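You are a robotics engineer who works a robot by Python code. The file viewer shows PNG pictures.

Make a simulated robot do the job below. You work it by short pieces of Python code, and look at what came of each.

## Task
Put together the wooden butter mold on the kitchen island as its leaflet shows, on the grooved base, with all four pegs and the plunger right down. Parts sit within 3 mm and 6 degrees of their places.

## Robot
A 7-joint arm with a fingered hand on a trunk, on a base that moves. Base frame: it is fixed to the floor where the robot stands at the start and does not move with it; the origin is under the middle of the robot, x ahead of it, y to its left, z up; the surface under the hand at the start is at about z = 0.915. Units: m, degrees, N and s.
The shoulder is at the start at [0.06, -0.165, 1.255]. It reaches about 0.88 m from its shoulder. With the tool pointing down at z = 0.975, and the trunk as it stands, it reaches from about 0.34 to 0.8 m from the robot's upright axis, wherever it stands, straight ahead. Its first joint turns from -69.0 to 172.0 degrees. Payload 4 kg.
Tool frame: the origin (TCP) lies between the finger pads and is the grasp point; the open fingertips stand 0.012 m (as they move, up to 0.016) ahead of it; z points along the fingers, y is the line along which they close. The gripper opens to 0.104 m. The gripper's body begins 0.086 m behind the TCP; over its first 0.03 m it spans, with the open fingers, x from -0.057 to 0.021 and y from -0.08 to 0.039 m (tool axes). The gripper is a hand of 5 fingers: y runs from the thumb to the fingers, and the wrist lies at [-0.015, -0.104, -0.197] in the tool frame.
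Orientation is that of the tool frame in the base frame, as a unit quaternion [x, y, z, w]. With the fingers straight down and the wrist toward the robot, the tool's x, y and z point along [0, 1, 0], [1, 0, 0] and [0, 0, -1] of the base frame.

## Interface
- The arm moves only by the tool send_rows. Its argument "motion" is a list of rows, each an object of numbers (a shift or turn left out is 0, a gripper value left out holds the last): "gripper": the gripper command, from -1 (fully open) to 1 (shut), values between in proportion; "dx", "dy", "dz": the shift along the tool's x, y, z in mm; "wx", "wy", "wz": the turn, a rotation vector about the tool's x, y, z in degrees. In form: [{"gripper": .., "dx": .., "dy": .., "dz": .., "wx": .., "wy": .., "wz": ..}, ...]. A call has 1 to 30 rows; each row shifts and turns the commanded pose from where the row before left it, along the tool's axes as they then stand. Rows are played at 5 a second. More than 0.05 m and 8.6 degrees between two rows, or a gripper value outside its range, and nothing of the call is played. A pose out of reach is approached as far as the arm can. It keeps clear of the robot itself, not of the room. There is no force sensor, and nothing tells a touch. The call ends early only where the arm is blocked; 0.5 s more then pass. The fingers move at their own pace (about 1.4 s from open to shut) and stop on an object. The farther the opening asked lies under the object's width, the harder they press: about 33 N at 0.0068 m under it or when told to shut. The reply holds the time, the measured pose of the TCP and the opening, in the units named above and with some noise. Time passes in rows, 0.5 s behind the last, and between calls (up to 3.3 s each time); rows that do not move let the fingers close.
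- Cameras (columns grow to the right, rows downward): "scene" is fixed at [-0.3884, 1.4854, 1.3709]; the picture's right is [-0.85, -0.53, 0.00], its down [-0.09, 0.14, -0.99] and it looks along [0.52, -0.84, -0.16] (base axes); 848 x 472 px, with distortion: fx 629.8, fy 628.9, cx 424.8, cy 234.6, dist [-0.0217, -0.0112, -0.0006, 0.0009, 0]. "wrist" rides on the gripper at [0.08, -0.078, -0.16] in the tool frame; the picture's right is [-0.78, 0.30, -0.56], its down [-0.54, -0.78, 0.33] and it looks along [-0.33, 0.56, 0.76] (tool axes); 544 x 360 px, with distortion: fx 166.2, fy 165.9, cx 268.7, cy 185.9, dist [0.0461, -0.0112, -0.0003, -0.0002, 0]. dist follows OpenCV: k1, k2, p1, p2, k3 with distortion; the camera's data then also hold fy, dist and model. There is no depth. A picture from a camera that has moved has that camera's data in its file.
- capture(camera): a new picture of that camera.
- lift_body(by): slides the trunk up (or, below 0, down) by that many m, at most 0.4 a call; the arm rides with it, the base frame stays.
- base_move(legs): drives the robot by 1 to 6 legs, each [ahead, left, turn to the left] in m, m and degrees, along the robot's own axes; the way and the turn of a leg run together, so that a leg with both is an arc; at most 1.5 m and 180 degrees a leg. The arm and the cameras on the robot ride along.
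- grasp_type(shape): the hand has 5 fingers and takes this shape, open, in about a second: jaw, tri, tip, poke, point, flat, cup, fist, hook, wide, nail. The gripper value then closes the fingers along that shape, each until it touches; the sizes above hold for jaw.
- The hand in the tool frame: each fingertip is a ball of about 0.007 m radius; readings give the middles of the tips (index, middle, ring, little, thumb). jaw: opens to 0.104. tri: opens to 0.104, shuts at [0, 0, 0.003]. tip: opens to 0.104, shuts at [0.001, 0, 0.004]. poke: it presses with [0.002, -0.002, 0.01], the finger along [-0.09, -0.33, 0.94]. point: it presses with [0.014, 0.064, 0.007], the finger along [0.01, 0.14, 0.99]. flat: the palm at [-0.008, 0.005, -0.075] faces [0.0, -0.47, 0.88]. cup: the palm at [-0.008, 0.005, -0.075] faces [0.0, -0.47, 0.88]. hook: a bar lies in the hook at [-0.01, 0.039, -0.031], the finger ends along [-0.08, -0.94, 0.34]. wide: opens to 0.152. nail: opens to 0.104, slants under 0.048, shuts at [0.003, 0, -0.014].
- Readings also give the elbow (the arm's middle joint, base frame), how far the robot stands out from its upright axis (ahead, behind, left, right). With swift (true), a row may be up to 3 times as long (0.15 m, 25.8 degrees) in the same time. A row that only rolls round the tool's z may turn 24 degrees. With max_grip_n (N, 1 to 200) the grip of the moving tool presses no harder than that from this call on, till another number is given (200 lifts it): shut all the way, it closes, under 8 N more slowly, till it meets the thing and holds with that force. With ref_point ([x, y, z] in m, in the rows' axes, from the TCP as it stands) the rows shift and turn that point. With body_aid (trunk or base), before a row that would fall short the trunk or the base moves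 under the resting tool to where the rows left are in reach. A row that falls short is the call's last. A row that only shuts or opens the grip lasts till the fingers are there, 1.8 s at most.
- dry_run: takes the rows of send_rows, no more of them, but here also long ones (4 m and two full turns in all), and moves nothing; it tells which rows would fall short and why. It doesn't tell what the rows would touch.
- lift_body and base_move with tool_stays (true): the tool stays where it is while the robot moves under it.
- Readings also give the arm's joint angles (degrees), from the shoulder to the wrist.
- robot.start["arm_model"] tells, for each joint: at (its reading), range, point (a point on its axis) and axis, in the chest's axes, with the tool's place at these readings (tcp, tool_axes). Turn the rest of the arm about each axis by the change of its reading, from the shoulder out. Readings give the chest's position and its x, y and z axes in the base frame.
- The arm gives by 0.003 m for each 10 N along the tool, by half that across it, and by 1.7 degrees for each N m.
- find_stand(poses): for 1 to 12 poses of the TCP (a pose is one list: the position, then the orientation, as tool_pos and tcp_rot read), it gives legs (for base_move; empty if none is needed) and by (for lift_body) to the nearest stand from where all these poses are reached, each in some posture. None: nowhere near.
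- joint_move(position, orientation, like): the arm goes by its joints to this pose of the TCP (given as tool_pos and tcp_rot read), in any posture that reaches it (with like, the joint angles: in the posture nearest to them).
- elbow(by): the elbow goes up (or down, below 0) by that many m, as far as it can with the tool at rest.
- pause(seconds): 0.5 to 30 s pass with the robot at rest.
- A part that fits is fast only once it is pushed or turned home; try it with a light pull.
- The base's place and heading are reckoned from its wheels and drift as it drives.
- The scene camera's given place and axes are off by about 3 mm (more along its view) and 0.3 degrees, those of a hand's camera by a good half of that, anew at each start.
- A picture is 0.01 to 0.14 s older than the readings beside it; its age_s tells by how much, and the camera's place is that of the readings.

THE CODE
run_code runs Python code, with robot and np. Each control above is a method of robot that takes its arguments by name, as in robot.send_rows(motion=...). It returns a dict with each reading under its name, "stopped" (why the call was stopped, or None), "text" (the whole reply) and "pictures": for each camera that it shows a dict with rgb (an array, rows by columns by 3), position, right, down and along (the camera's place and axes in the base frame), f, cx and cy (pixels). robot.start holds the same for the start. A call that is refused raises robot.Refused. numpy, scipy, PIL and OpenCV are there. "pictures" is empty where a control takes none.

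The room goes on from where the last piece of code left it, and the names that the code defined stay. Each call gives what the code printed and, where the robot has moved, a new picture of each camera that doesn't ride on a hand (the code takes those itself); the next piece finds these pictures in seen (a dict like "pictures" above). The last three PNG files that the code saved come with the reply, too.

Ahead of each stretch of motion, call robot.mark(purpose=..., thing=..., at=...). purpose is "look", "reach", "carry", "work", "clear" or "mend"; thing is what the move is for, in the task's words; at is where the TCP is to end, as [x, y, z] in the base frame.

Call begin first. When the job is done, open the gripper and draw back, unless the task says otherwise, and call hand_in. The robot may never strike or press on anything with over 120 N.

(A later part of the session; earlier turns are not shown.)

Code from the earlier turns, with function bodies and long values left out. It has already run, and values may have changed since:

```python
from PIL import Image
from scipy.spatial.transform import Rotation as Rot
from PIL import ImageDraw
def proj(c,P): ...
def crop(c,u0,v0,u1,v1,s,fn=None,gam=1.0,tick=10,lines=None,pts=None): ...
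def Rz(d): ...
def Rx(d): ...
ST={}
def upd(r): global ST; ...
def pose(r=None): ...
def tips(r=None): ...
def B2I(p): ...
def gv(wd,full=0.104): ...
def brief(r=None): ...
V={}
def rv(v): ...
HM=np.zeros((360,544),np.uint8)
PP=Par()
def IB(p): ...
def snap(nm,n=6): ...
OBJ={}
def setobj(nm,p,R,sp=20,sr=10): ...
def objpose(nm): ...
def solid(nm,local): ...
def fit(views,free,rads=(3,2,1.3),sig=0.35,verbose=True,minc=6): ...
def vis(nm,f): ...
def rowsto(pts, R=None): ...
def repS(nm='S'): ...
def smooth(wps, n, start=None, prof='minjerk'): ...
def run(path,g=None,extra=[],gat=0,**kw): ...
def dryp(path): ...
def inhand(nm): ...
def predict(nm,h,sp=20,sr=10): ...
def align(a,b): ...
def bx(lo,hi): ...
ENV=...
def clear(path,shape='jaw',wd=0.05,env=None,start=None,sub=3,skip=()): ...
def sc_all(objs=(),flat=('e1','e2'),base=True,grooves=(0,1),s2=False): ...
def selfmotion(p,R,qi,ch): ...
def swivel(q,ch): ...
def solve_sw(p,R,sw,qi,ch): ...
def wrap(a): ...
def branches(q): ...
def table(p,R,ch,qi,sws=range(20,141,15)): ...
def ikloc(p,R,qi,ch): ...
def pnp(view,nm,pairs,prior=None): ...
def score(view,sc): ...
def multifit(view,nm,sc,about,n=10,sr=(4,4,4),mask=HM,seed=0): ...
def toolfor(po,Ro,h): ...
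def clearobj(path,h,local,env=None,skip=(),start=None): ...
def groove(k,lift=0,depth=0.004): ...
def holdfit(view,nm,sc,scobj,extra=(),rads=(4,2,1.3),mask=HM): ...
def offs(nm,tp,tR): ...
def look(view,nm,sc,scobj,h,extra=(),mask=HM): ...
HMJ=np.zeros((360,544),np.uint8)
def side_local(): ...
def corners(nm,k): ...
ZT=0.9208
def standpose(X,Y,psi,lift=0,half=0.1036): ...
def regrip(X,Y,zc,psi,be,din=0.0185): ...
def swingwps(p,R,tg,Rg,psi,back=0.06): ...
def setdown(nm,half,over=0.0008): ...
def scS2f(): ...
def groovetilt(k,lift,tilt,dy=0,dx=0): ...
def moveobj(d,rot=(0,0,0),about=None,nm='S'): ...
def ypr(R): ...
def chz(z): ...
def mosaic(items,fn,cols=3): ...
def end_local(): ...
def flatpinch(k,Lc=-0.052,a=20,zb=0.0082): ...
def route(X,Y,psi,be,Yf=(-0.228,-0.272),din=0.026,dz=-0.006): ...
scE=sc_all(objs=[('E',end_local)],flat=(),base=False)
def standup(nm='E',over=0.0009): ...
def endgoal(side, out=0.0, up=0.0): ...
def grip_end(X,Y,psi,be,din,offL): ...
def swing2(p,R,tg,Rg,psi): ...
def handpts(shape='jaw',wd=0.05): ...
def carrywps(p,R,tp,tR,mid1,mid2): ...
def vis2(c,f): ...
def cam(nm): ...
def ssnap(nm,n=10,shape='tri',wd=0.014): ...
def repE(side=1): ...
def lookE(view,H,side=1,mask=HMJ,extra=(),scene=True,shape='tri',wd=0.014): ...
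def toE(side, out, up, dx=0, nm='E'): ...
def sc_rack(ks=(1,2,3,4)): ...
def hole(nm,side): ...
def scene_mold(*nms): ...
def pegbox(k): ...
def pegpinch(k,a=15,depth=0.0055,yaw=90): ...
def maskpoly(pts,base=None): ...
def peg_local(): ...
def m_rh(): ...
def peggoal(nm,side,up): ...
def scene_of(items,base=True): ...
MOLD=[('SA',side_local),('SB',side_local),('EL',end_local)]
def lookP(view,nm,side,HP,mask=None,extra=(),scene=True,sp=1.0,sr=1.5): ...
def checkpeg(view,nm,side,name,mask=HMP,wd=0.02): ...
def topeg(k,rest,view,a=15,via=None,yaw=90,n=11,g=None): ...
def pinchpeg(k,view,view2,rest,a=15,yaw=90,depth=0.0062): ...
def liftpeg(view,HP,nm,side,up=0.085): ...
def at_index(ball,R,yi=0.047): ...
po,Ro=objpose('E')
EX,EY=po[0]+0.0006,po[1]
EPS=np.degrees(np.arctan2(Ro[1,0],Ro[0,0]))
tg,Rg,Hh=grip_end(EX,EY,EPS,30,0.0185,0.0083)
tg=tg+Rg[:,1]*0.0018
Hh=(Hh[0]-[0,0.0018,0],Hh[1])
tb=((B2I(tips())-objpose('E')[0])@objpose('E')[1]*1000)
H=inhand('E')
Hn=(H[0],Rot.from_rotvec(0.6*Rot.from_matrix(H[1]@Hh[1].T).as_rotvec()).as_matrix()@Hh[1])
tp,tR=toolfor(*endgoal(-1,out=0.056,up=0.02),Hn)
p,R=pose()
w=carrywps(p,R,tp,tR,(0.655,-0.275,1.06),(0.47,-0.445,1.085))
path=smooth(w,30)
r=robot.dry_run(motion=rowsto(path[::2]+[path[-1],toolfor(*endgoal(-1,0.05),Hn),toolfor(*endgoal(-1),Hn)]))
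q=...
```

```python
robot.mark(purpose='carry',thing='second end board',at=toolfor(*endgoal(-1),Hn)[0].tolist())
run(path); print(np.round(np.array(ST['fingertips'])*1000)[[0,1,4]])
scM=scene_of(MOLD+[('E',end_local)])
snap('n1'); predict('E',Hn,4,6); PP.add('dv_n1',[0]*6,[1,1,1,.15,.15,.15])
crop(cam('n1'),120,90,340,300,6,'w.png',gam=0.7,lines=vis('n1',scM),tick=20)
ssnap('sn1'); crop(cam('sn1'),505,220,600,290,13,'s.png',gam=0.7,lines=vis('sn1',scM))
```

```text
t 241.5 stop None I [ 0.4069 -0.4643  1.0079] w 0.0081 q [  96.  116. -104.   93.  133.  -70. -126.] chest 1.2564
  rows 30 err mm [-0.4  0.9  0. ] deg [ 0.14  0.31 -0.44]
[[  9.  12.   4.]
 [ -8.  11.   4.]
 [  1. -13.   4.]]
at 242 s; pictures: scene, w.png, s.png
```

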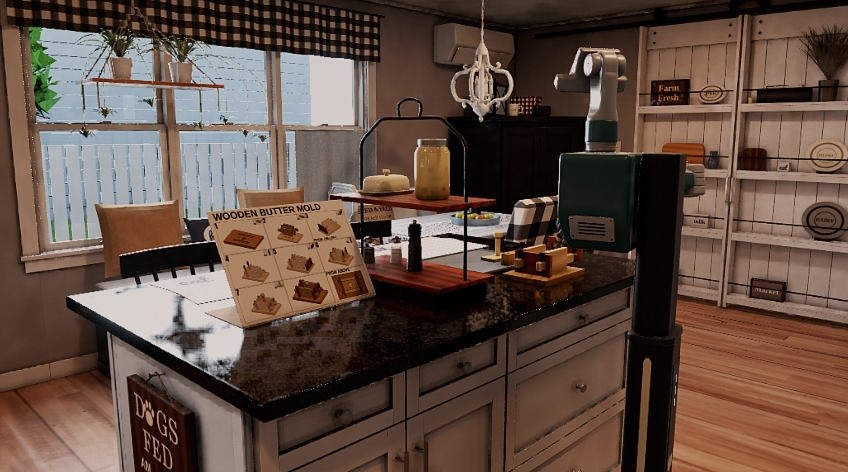

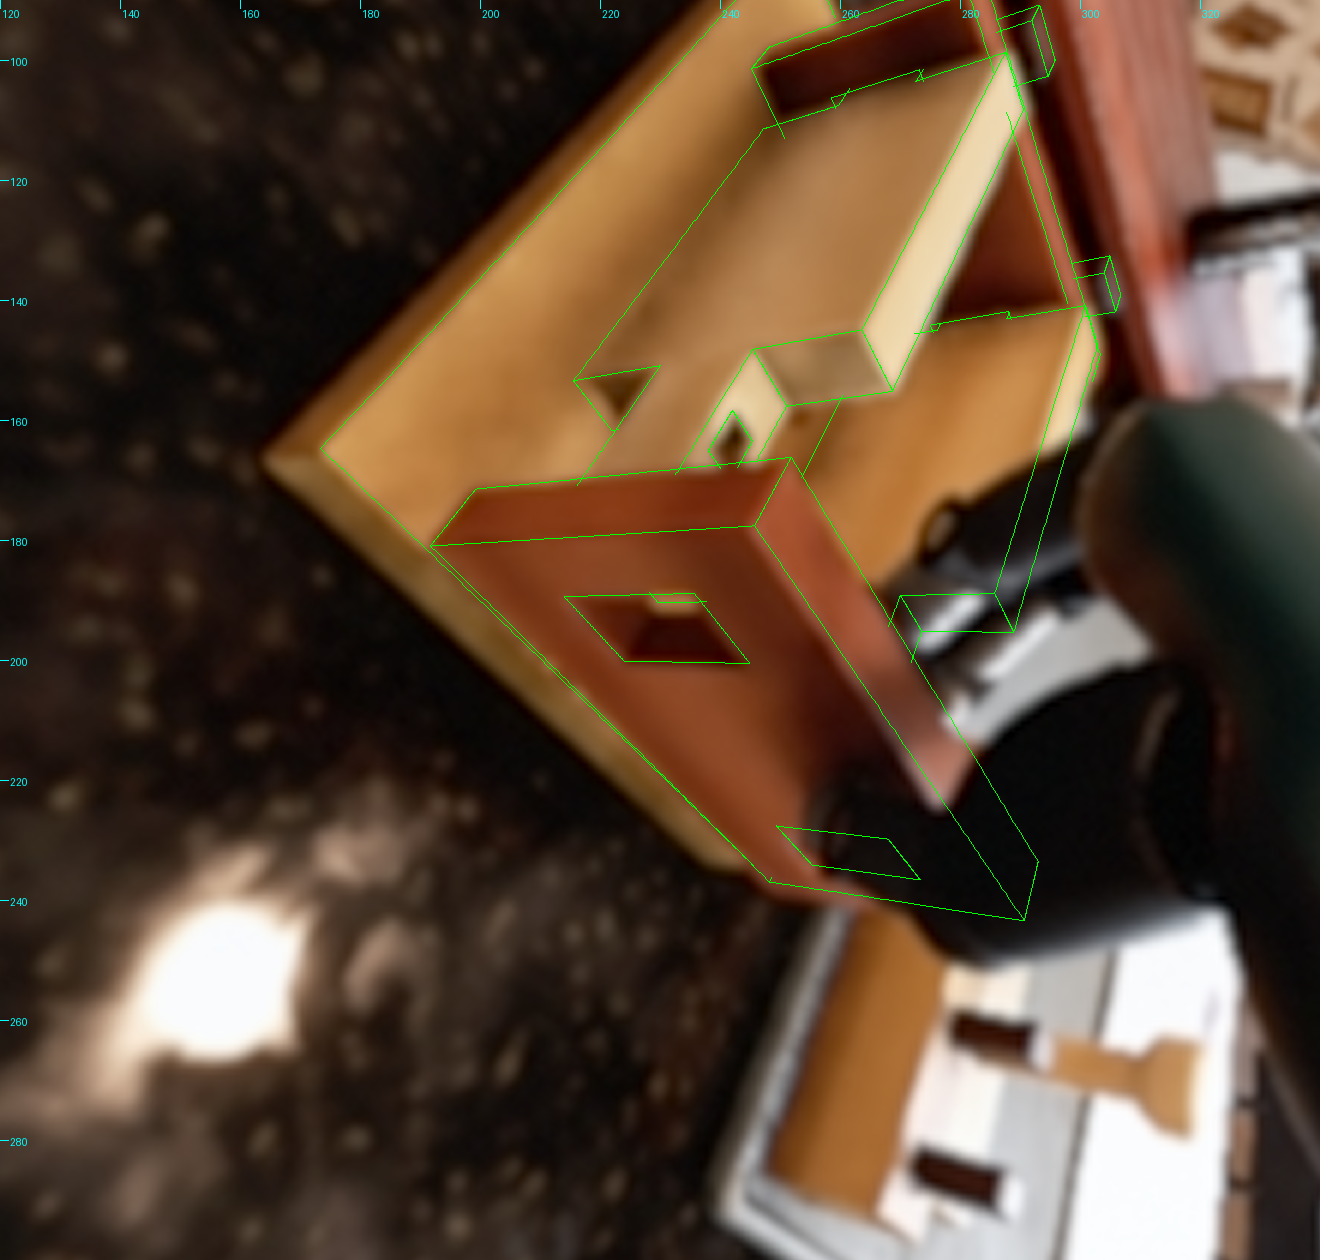

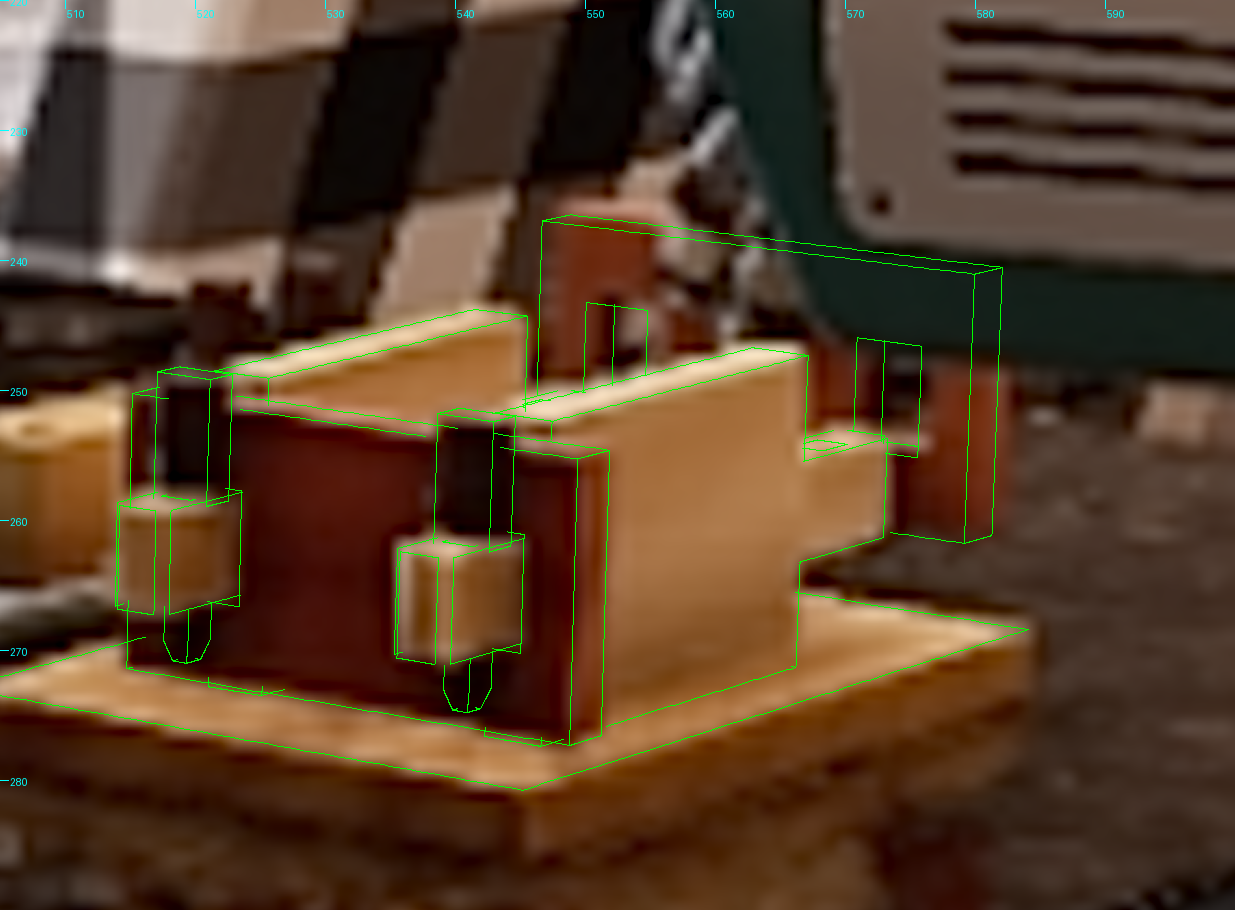

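```python
m=Image.new('L',(848,472),0); ImageDraw.Draw(m).polygon([(557,150),(557,224),(561,236),(566,246.5),(575,249),(640,255),(640,150)],fill=1); CHEST=np.array(m)>0
_ssnap0=ssnap
def ssnap(nm,n=10,shape='tri',wd=0.014):
    V_=_ssnap0(nm,n,shape,wd); V[nm]['mask']=V_|CHEST; return V[nm]['mask']
V['sn1']['mask']=V['sn1']['mask']|CHEST
PP.add('dv_n1',[0]*6,[1.5,1.5,1.5,.3,.3,.3]); PP.add('sc',PP['sc'],[.2,.2,.2,.005,.005,.005])
for k in ('SA','SB'): setobj(k,*objpose(k),0.6,0.5); PP.sig[k][2]=0.2; PP.sig[k][3]=0.1
setobj('E',objpose('E')[0]+[0,-0.002,0.001],objpose('E')[1],4,5)
fit({'n1':(scM,HMJ)},['E','dv_n1'],rads=(3,2),verbose=0)
fit({'n1':(scM,HMJ),'sn1':(scM,V['sn1']['mask'])},['E','dv_n1','sc','SA','SB'],rads=(1.5,1.1),verbose=2); repE(-1)
crop(cam('n1'),160,120,320,260,8,'w.png',gam=0.8,lines=vis('n1',scM),tick=20)
crop(cam('sn1'),535,225,595,280,18,'s.png',gam=0.7,lines=vis('sn1',scM))
```

```text
n1 362 med|e| 0.14
sn1 135 med|e| 0.15
E [399.89, -463.04, 988.9, 0.88, -0.1, -0.51] +- [0.33, 0.41, 0.62, 0.38, 0.3, 0.24]
dv_n1 [0.08, 0.27, -0.11, 0.03, 0.09, -0.11] +- [0.33, 0.32, 0.48, 0.13, 0.17, 0.09]
sc [0.86, -0.5, 0.13, -0.16, -0.02, 0.0] +- [0.18, 0.19, 0.16, 0.0, 0.0, 0.0]
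SA [441.77, -340.2, 967.72, 0.01, 0.03, -0.17] +- [0.42, 0.52, 0.18, 0.1, 0.42, 0.4]
SB [362.5, -339.17, 967.66, -0.03, -0.11, -0.18] +- [0.24, 0.39, 0.18, 0.09, 0.3, 0.15]
offset mm [ -1.82 -56.75  21.28] rot deg [ 1.02  0.21 -0.94]
tips in board [[-10.7, 0.8, -10.4], [-19.2, 15.2, -10.7], [-15.5, 8.3, 13.4]]
SB tenon tip in board (U,L-mortise,N) mm [ 21.69   1.14 -19.12]
SA tenon tip in board (U,L-mortise,N) mm [ 21.51   1.4  -19.69]
bottom corners over base [21.5, 21.7, 21.0, 21.3]
at 242 s; pictures: w.png, s.png
```

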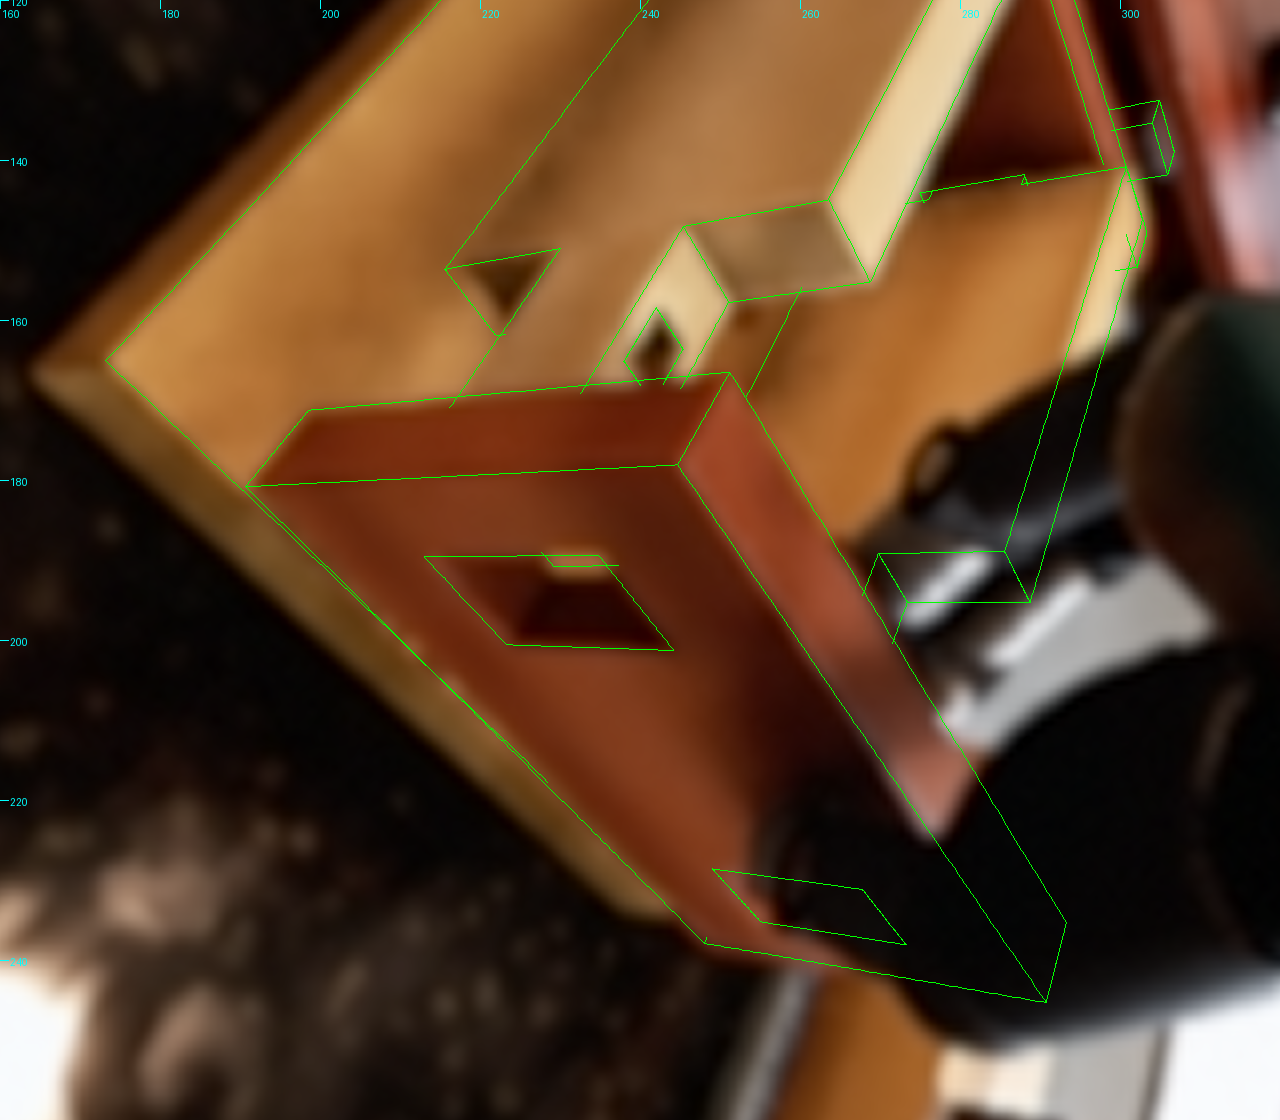

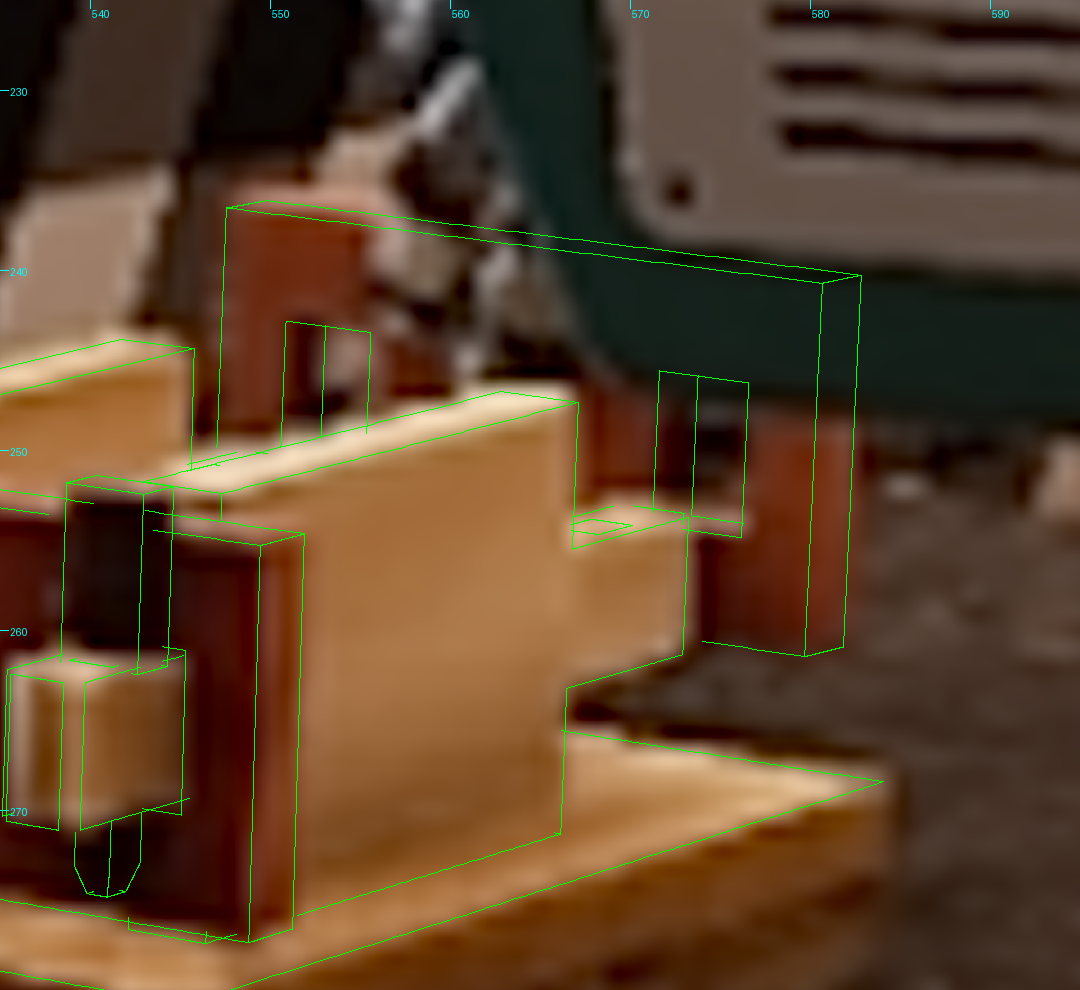

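```python
H=inhand('E'); t1=toE(-1,0.048,0.0025)
run(smooth([t1],6))
lookE('n2',H,side=-1); H=inhand('E')
crop(cam('n2'),160,120,320,260,8,'w.png',gam=0.8,lines=vis('n2',scM),tick=20)
crop(cam('sn2'),535,225,595,280,18,'s.png',gam=0.7,lines=vis('sn2',scM))
```

```text
t 243.0 stop None I [ 0.4082 -0.4559  0.9888] w 0.0088 q [  99.  115. -109.   94.  132.  -67. -127.] chest 1.2592
  rows 6 err mm [-0.5 -0.7 -0.4] deg [ 0.22 -0.21  0.02]
n2 361 med|e| 0.15
sn2 124 med|e| 0.15
E [400.76, -454.08, 969.27, 1.65, -0.73, -1.27] +- [0.31, 0.42, 0.54, 0.34, 0.27, 0.27]
dv_n2 [0.45, 0.52, -0.19, 0.07, 0.04, -0.09] +- [0.29, 0.32, 0.33, 0.1, 0.12, 0.07]
sc [0.86, -0.52, 0.17, -0.16, -0.02, 0.0] +- [0.26, 0.29, 0.25, 0.01, 0.01, 0.01]
offset mm [ -0.94 -47.8    1.64] rot deg [ 1.86 -0.95 -1.24]
tips in board [[-10.9, 1.3, -9.9], [-19.5, 15.9, -10.4], [-15.3, 8.9, 13.2]]
SB tenon tip in board (U,L-mortise,N) mm [  1.26   0.28 -10.28]
SA tenon tip in board (U,L-mortise,N) mm [  2.7    0.53 -11.24]
bottom corners over base [0.5, 1.0, 2.6, 3.0]
at 243 s; pictures: scene, w.png, s.png
```

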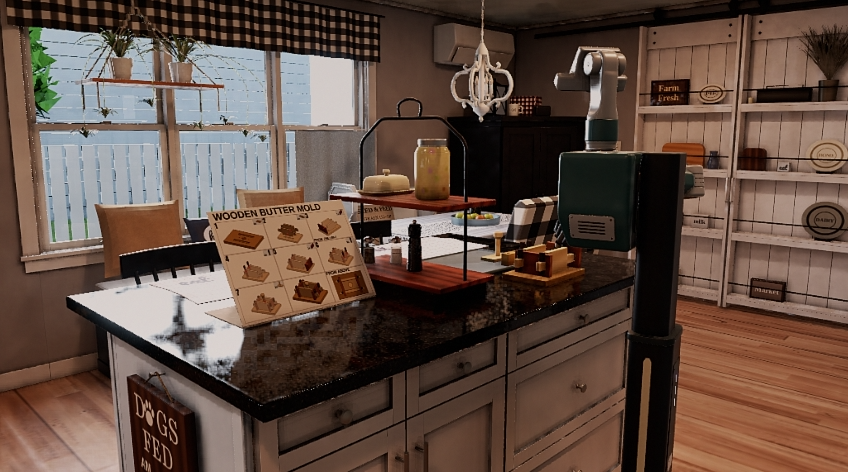

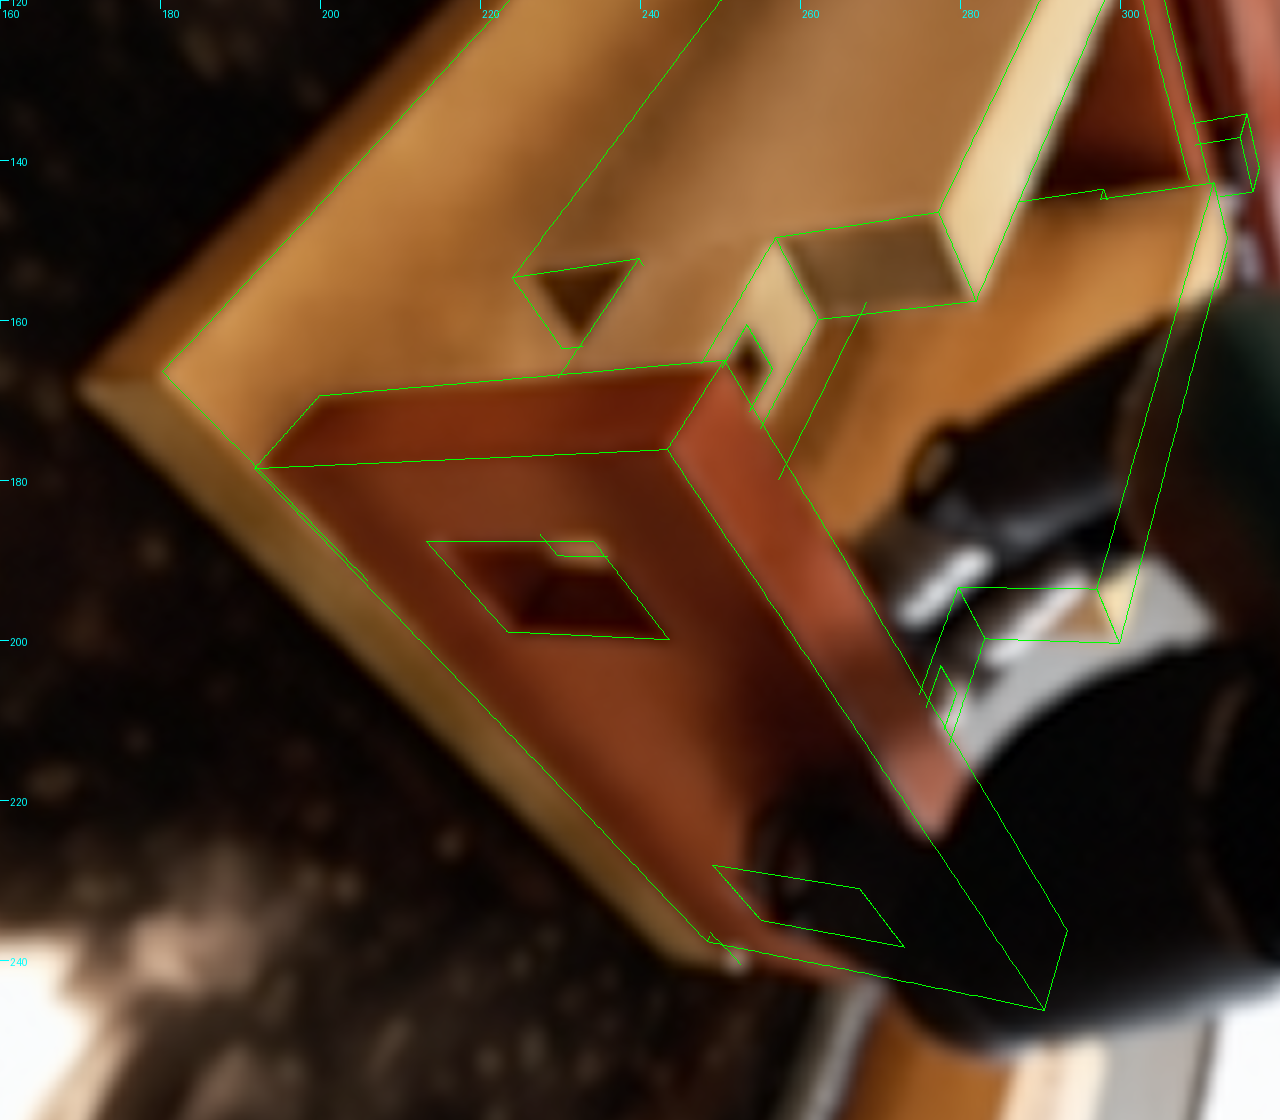

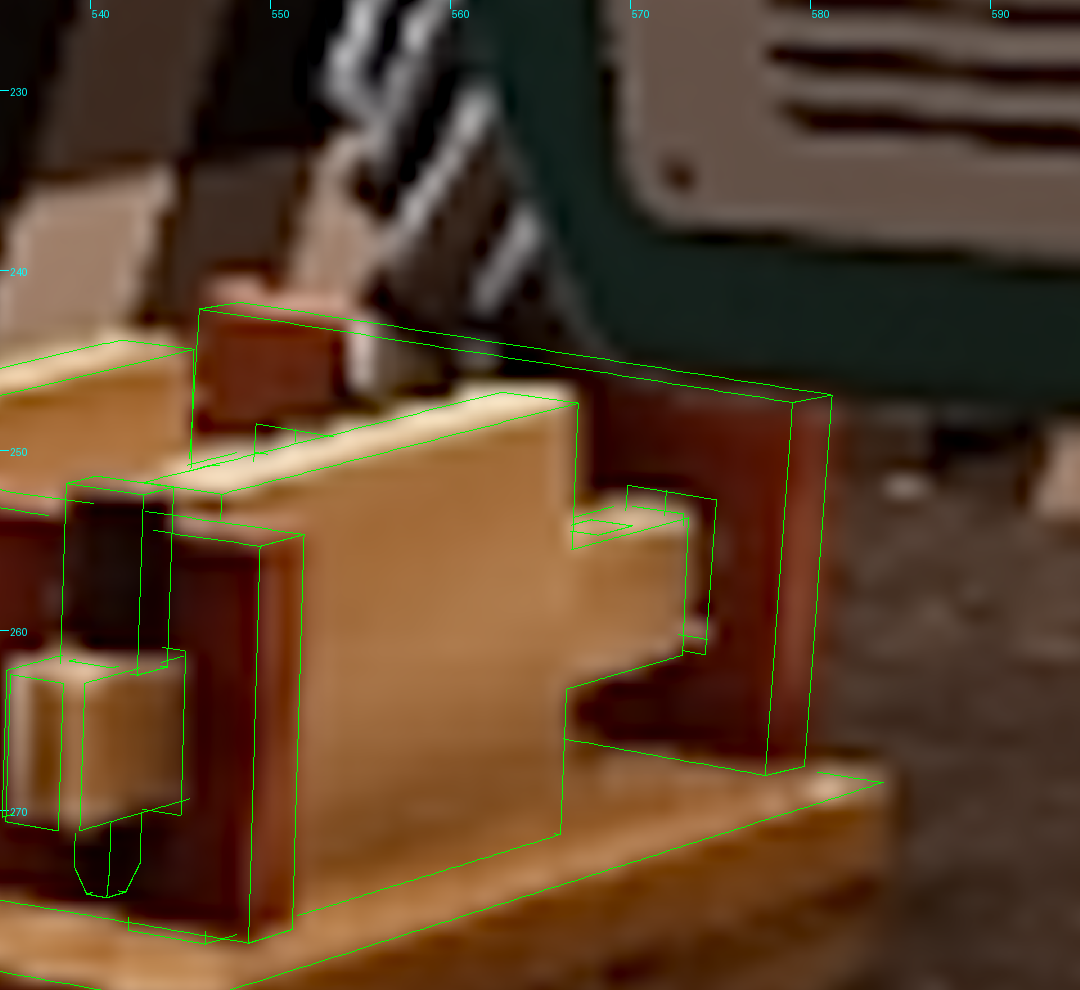

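```python
po,Ro=objpose('E'); D=rv(np.array([0,-0.2,0])); setobj('E',po+[0,0,0.0002],D@Ro,4,5)
t1=toE(-1,0.0465,0.0006,dx=-0.0002)
run(smooth([t1],3))
lookE('n3',H,side=-1); H=inhand('E')
crop(cam('n3'),160,120,320,260,8,'w.png',gam=0.8,lines=vis('n3',scM),tick=20)
crop(cam('sn3'),535,225,595,280,18,'s.png',gam=0.9,lines=vis('sn3',scM))
```

```text
t 243.9 stop None I [ 0.4098 -0.452   0.9877] w 0.0085 q [  98.  114. -108.   95.  129.  -68. -125.] chest 1.2592
  rows 3 err mm [0.5 1.8 0.2] deg [-0.31  0.06  0.12]
n3 340 med|e| 0.15
sn3 126 med|e| 0.14
E [402.26, -452.12, 968.46, 0.22, -0.11, -0.48] +- [0.3, 0.42, 0.6, 0.45, 0.31, 0.28]
dv_n3 [0.21, 0.06, -0.02, 0.13, -0.03, -0.21] +- [0.28, 0.33, 0.35, 0.1, 0.11, 0.07]
sc [0.86, -0.53, 0.18, -0.16, -0.02, 0.0] +- [0.26, 0.29, 0.25, 0.01, 0.01, 0.01]
offset mm [  0.55 -45.84   0.83] rot deg [-0.09  0.16 -0.37]
tips in board [[-10.7, 0.9, -10.9], [-19.2, 15.5, -11.5], [-15.2, 8.7, 12.1]]
SB tenon tip in board (U,L-mortise,N) mm [ 0.85 -1.   -8.95]
SA tenon tip in board (U,L-mortise,N) mm [ 0.76 -0.74 -8.71]
bottom corners over base [1.1, 1.1, 0.8, 0.8]
at 244 s; pictures: scene, w.png, s.png
```

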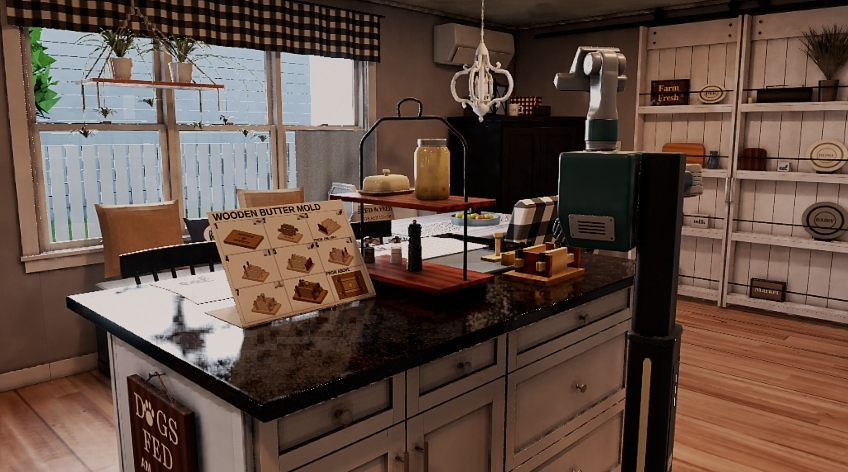

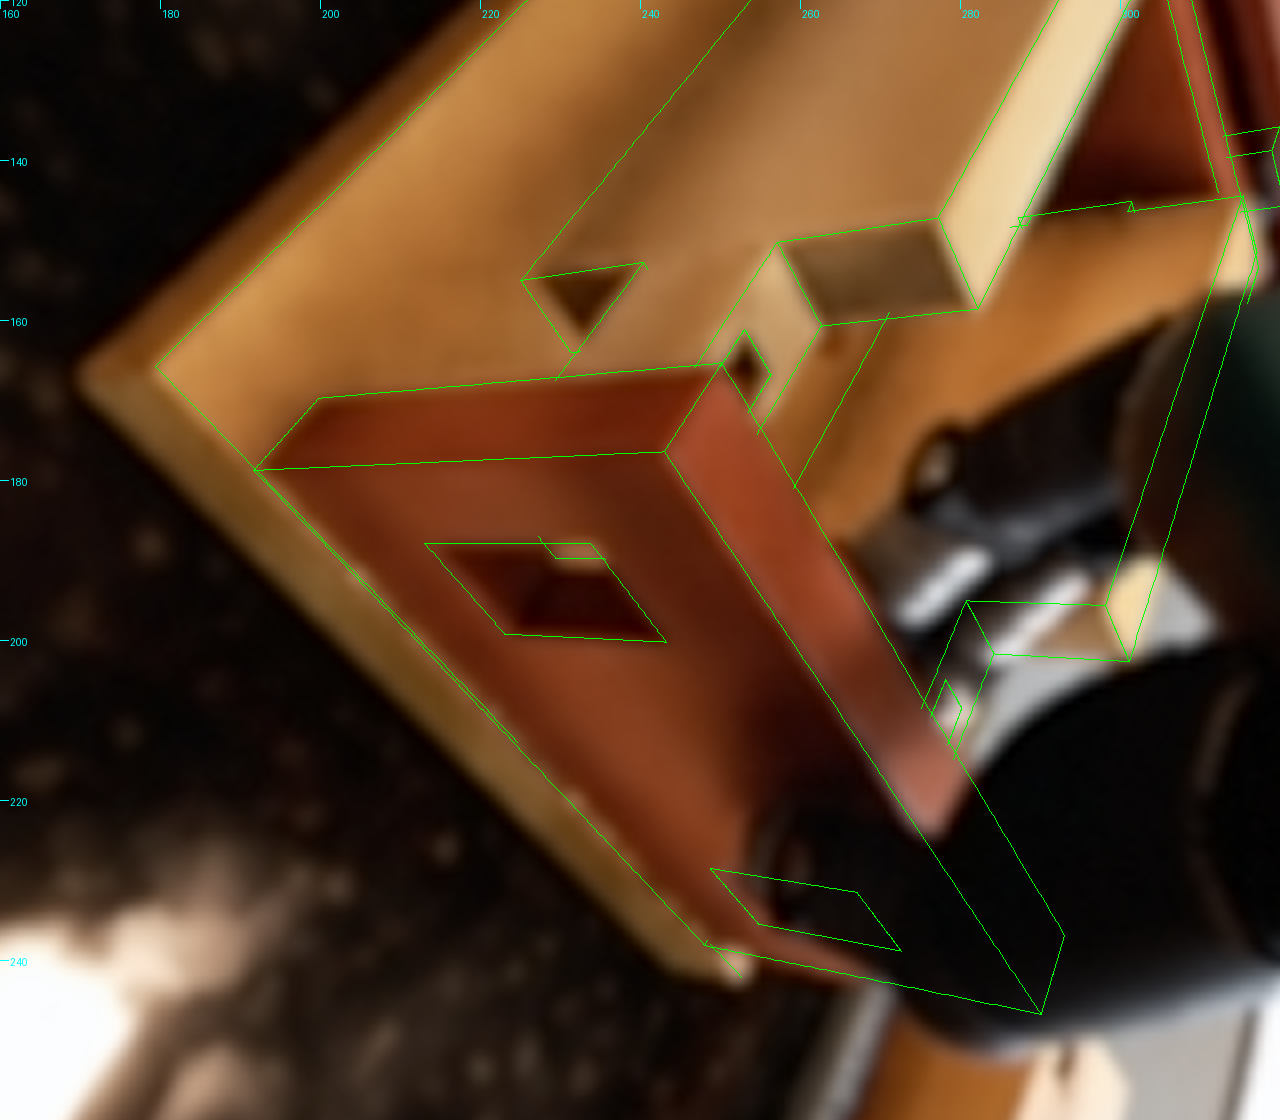

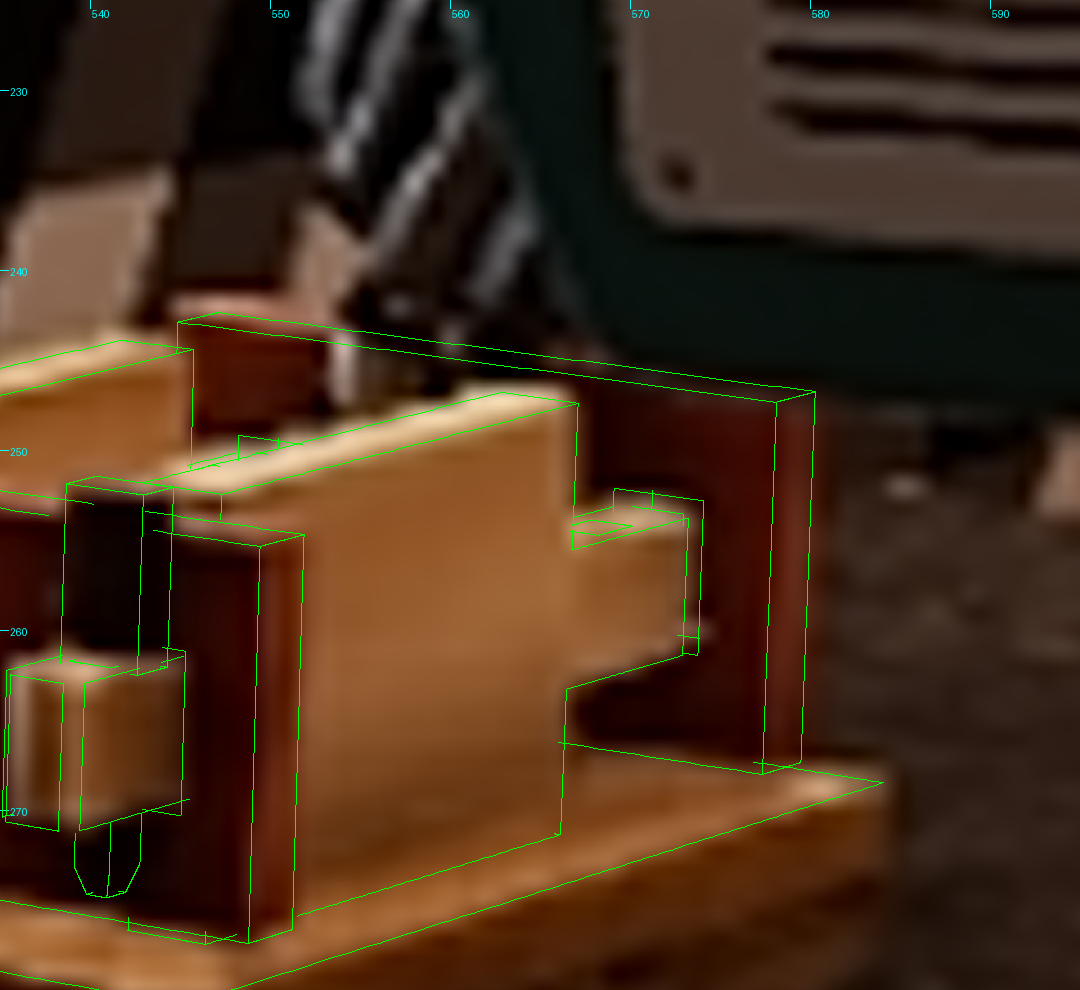

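```python
ssnap('sn3b',24); c=cam('sn3b'); lin=(c['rgb']/255.)**2.2
np.set_printoptions(linewidth=200,suppress=True)
po,Ro=objpose('E')
def vline(a,b,u):
    P=a+np.linspace(0,1,200)[:,None]*(b-a); U=proj(c,P); o=np.argsort(U[:,0]); return np.interp(u,U[o,0],U[o,1])
for u in range(545,553):
    f=vline(po+Ro@[-0.0346,-0.0631,-0.007],po+Ro@[-0.0346,0.0631,-0.007],u); b=vline(po+Ro@[-0.0346,-0.0631,0.007],po+Ro@[-0.0346,0.0631,0.007],u)
    print(u,'model %.2f %.2f'%(b,f),(lin[239:247,u,0]*1000).round().astype(int),(lin[239:247,u,1]*1000).round().astype(int))
print('EL'); pe,Re=objpose('EL')
for u in (516,526,528,530,532):
    f=vline(pe+Re@[-0.0346,-0.0631,-0.007],pe+Re@[-0.0346,0.0631,-0.007],u); b=vline(pe+Re@[-0.0346,-0.0631,0.007],pe+Re@[-0.0346,0.0631,0.007],u)
    print(u,'model %.2f %.2f'%(b,f),(lin[247:256,u,0]*1000).round().astype(int),(lin[247:256,u,2]*1000).round().astype(int))
print('bottom')
for u in range(568,579,2):
    f=vline(po+Ro@[0.0346,-0.0631,-0.007],po+Ro@[0.0346,0.0631,-0.007],u); print(u,'model %.2f'%f,(lin[263:271,u,0]*1000).round().astype(int))
print('near top')
for u in range(570,580,2):
    f=vline(po+Ro@[-0.0346,-0.0631,-0.007],po+Ro@[-0.0346,0.0631,-0.007],u); b=vline(po+Ro@[-0.0346,-0.0631,0.007],po+Ro@[-0.0346,0.0631,0.007],u); print(u,'model %.2f %.2f'%(b,f),(lin[243:251,u,0]*1000).round().astype(int))
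```

```text
545 model 242.37 242.91 [ 11  12  15 205  74 126 257 219] [ 3  3  2 98 12 27 82 56]
546 model 242.37 243.04 [ 11  12  15 317  54  57  72  72] [  4   2   1 150   2   2   5   5]
547 model 242.37 243.17 [ 11  12  17 521  79  53  50  46] [  4   2   1 275   6   1   2   1]
548 model 242.49 243.31 [ 11  12  16 474 109  57  52  45] [  4   2   0 231  12   2   2   2]
549 model 242.62 243.44 [ 12  12  17 443 178  56  50  41] [  4   2   0 205  35   1   2   1]
550 model 242.76 243.57 [ 10   9  16 296 252  54  48  38] [  2   1   0 117  73   1   2   1]
551 model 242.89 243.71 [ 30  52  85 253 270  48  42  29] [  9  18  27 100  91   1   2   1]
552 model 243.02 243.84 [184 250 250 282 268  40  33  24] [101 140 127 127 103   1   1   1]
EL
516 model 249.73 250.45 [ 0  2 27 70 12  7  8 10 13] [ 0  0  3 13  0  0  0  0  0]
526 model 250.94 251.92 [ 20 761 401 165 393  17   7  10  14] [  0 347  95   6  97   0   0   0   0]
528 model 251.23 252.21 [624 683 242 181 393  92  14  18  22] [279 227  15   2  64   2   0   0   0]
530 model 251.52 252.50 [799 530 170 223 301 330  21  21  25] [335 124   1   5  22  56   0   0   0]
532 model 251.81 252.80 [793 213 206 257 305 449  36  19  25] [285   7   3   8  20  91   0   0   0]
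bottom
568 model 266.55 [ 44   6   4  11  84 158 180 164]
570 model 266.87 [  7   5   5   6  86 171 174 166]
572 model 267.19 [  6   6   5   5  91 168 167 184]
574 model 267.50 [ 14  11   9   8  41 179 193 247]
576 model 267.82 [ 19  14  12  11  20 135 183 255]
578 model 268.03 [ 60  51  49  37  45 163 236 277]
near top
570 model 245.40 246.24 [0 0 1 8 7 8 8 8]
572 model 245.67 246.51 [ 0  0  1  8 13 16 13 11]
574 model 245.93 246.78 [ 0  1  1  3 25 23 21 19]
576 model 246.20 247.04 [ 0  1  1  1 31 31 32 28]
578 model 246.46 247.31 [ 0  0  0  1 20 31 34 33]
at 244 s; pictures: none, as the robot has not moved
```

```python
po,Ro=objpose('E'); t1=moveobj(np.array([-0.0007,0,-0.0015]),(0,0.35,0.2),about=po); t2=(t1[0]+IB(np.array([0,0.0115,0])),t1[1])
p,R=pose(); path=[(0.5*(p+t1[0]),t1[1]),t1]+smooth([t2],5,start=t1)
robot.mark(purpose='work',thing='second end board onto the tenons',at=toE(-1,0,0)[0].tolist())
run(path)
for k in ('SA','SB'): setobj(k,*objpose(k),0.8,0.5); PP.sig[k][2]=0.2; PP.sig[k][3]=0.1
lookE('n4',H,side=-1,extra=('SA','SB')); H=inhand('E')
crop(cam('n4'),160,120,320,260,8,'w.png',gam=0.8,lines=vis('n4',scM),tick=20)
crop(cam('sn4'),535,225,595,280,18,'s.png',gam=0.7,lines=vis('sn4',scM))
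```

```text
t 245.6 stop None I [ 0.4097 -0.4414  0.9868] w 0.0082 q [  97.  115. -108.   97.  129.  -66. -124.] chest 1.2592
  rows 7 err mm [ 0.5 -0.9  0.6] deg [ 0.15 -0.44 -0.28]
n4 383 med|e| 0.14
sn4 126 med|e| 0.13
E [402.07, -441.29, 968.56, 0.11, -0.52, 1.01] +- [0.3, 0.32, 0.54, 0.29, 0.3, 0.23]
dv_n4 [0.24, 0.97, 0.42, 0.03, 0.05, -0.22] +- [0.24, 0.16, 0.38, 0.12, 0.15, 0.08]
sc [0.91, -0.51, 0.16, -0.16, -0.02, 0.0] +- [0.26, 0.29, 0.25, 0.01, 0.01, 0.01]
SA [441.54, -340.33, 967.69, 0.0, 0.11, 0.01] +- [0.46, 0.67, 0.19, 0.1, 0.45, 0.43]
SB [362.75, -338.12, 967.67, 0.0, -0.07, 0.27] +- [0.27, 0.36, 0.18, 0.1, 0.27, 0.2]
offset mm [  0.19 -35.46   0.93] rot deg [ 0.18 -0.46  0.57]
tips in board [[-9.6, 1.3, -10.8], [-18.1, 16.0, -11.2], [-15.1, 9.2, 11.9]]
SB tenon tip in board (U,L-mortise,N) mm [0.53 0.01 0.18]
SA tenon tip in board (U,L-mortise,N) mm [ 1.31 -0.72  2.89]
bottom corners over base [0.5, 0.5, 1.5, 1.6]
at 246 s; pictures: scene, w.png, s.png
```

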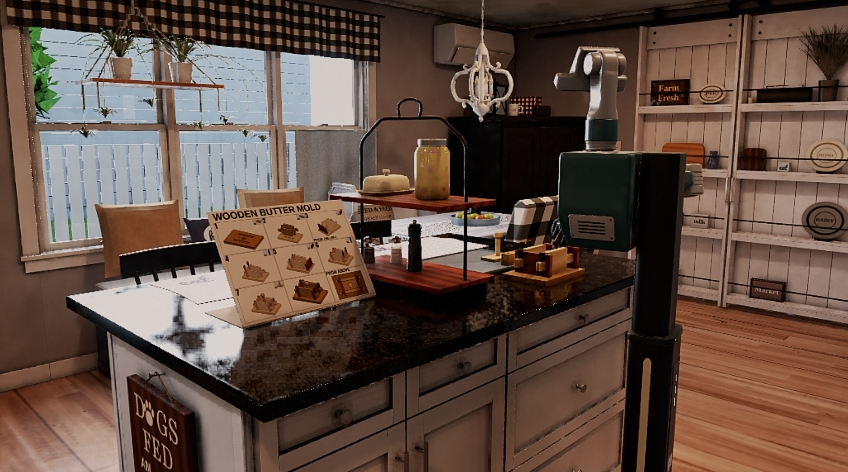

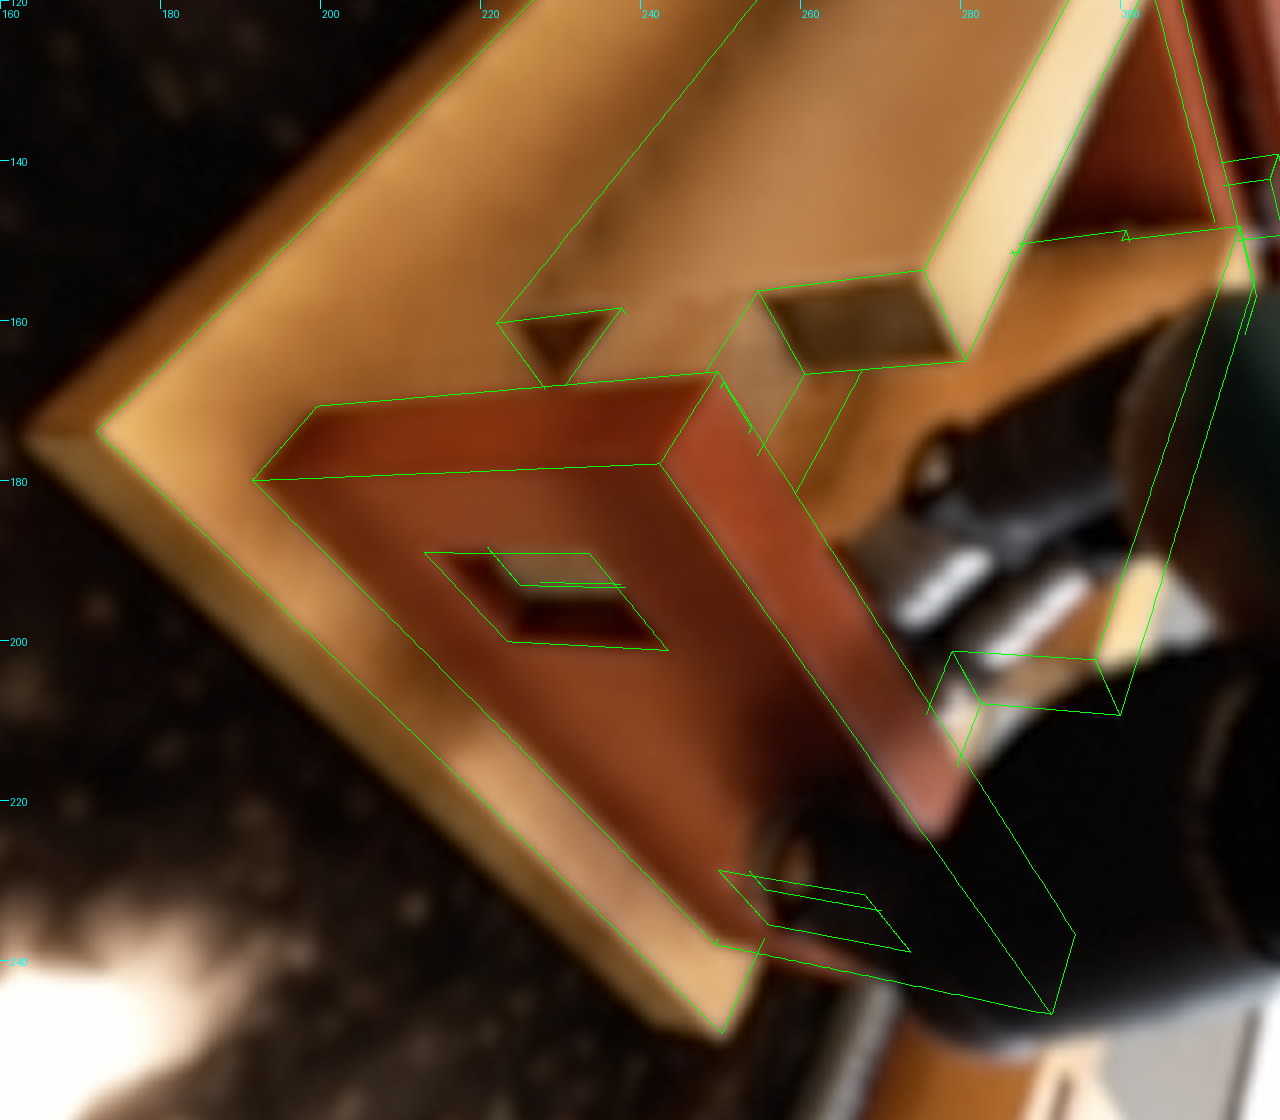

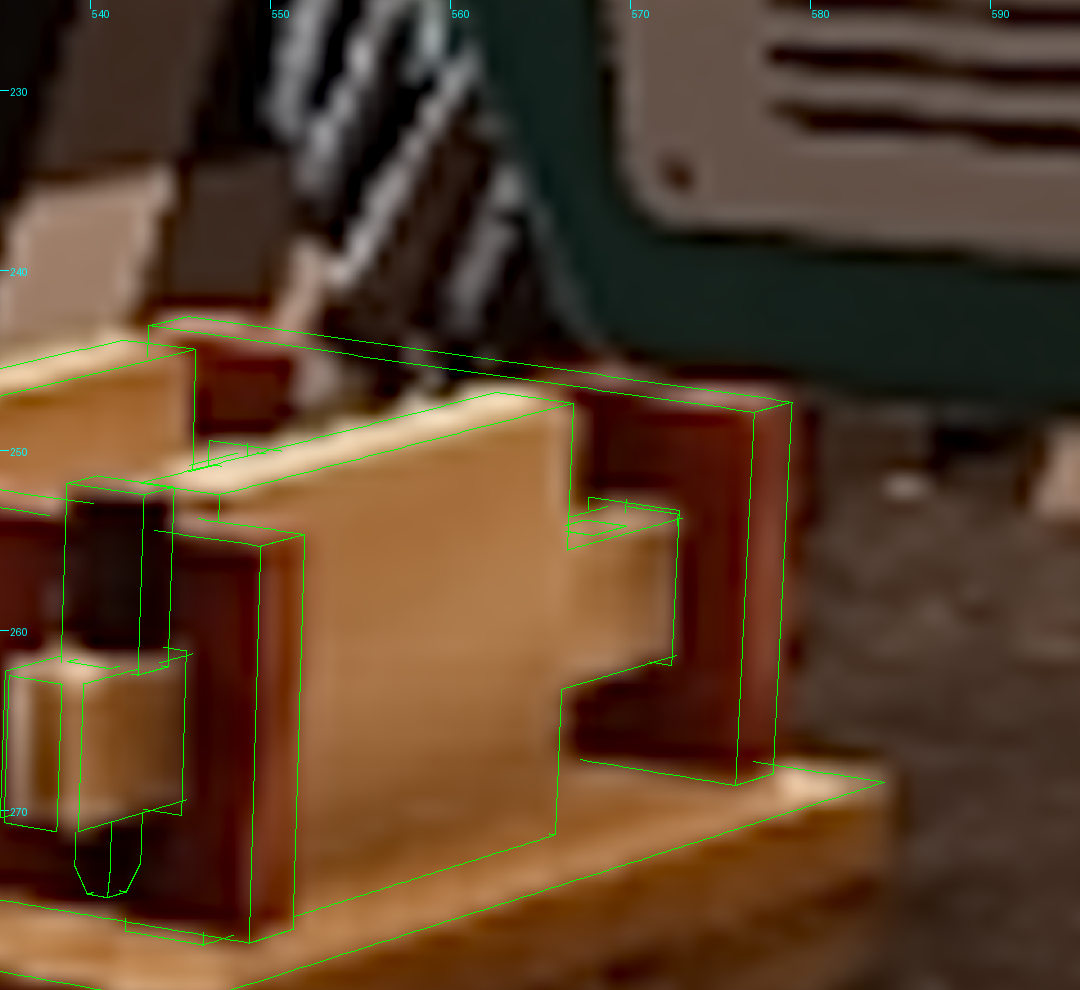

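```python
ENV['SA']=solid('SA',side_local)[1]; ENV['SB']=solid('SB',side_local)[1]
p,R=pose(); t2=(p+IB(np.array([0.0,0.032,-0.0004])),R)
path=smooth([t2],8); clear(path,'tri',0.012,skip=('base','counter'))
run(path)
for k in ('SA','SB'): setobj(k,*objpose(k),0.8,0.5); PP.sig[k][2]=0.2; PP.sig[k][3]=0.1
lookE('n5',H,side=-1,extra=('SA','SB')); H=inhand('E')
crop(cam('n5'),160,120,320,260,8,'w.png',gam=0.8,lines=vis('n5',scM),tick=20)
crop(cam('sn5'),535,225,595,280,18,'s.png',gam=0.7,lines=vis('sn5',scM))
```

```text
SA 7@5[-0.01, 0.013, 0.004]; SB 4@7[0.01, 0.032, -0.04]
t 247.7 stop None I [ 0.4084 -0.4086  0.9864] w 0.0082 q [  96.  115. -108.  103.  127.  -62. -120.] chest 1.2593
  rows 8 err mm [-1.3  0.8  0. ] deg [-0.03 -0.    0.11]
n5 385 med|e| 0.13
sn5 122 med|e| 0.14
E [401.87, -409.54, 966.96, -0.31, 1.01, 0.78] +- [0.31, 0.46, 0.7, 0.34, 0.34, 0.29]
dv_n5 [1.16, -0.08, -0.27, -0.04, 0.14, -0.18] +- [0.18, 0.11, 0.27, 0.11, 0.16, 0.08]
sc [0.93, -0.5, 0.15, -0.16, -0.02, 0.0] +- [0.26, 0.29, 0.25, 0.01, 0.01, 0.01]
SA [442.13, -339.41, 967.78, -0.02, -0.01, 0.15] +- [0.61, 0.24, 0.19, 0.1, 0.48, 0.36]
SB [362.97, -338.84, 967.64, 0.04, -0.17, -0.05] +- [0.19, 0.24, 0.17, 0.09, 0.24, 0.12]
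offset mm [-0.48 -3.81 -0.67] rot deg [-0.15  0.55  1.45]
tips in board [[-10.9, 0.2, -11.8], [-19.6, 14.8, -11.9], [-16.3, 7.7, 11.1]]
SB tenon tip in board (U,L-mortise,N) mm [-0.18 -0.37 32.03]
SA tenon tip in board (U,L-mortise,N) mm [-1.02 -0.36 34.34]
bottom corners over base [0.1, 0.0, -1.2, -1.2]
at 248 s; pictures: scene, w.png, s.png
```

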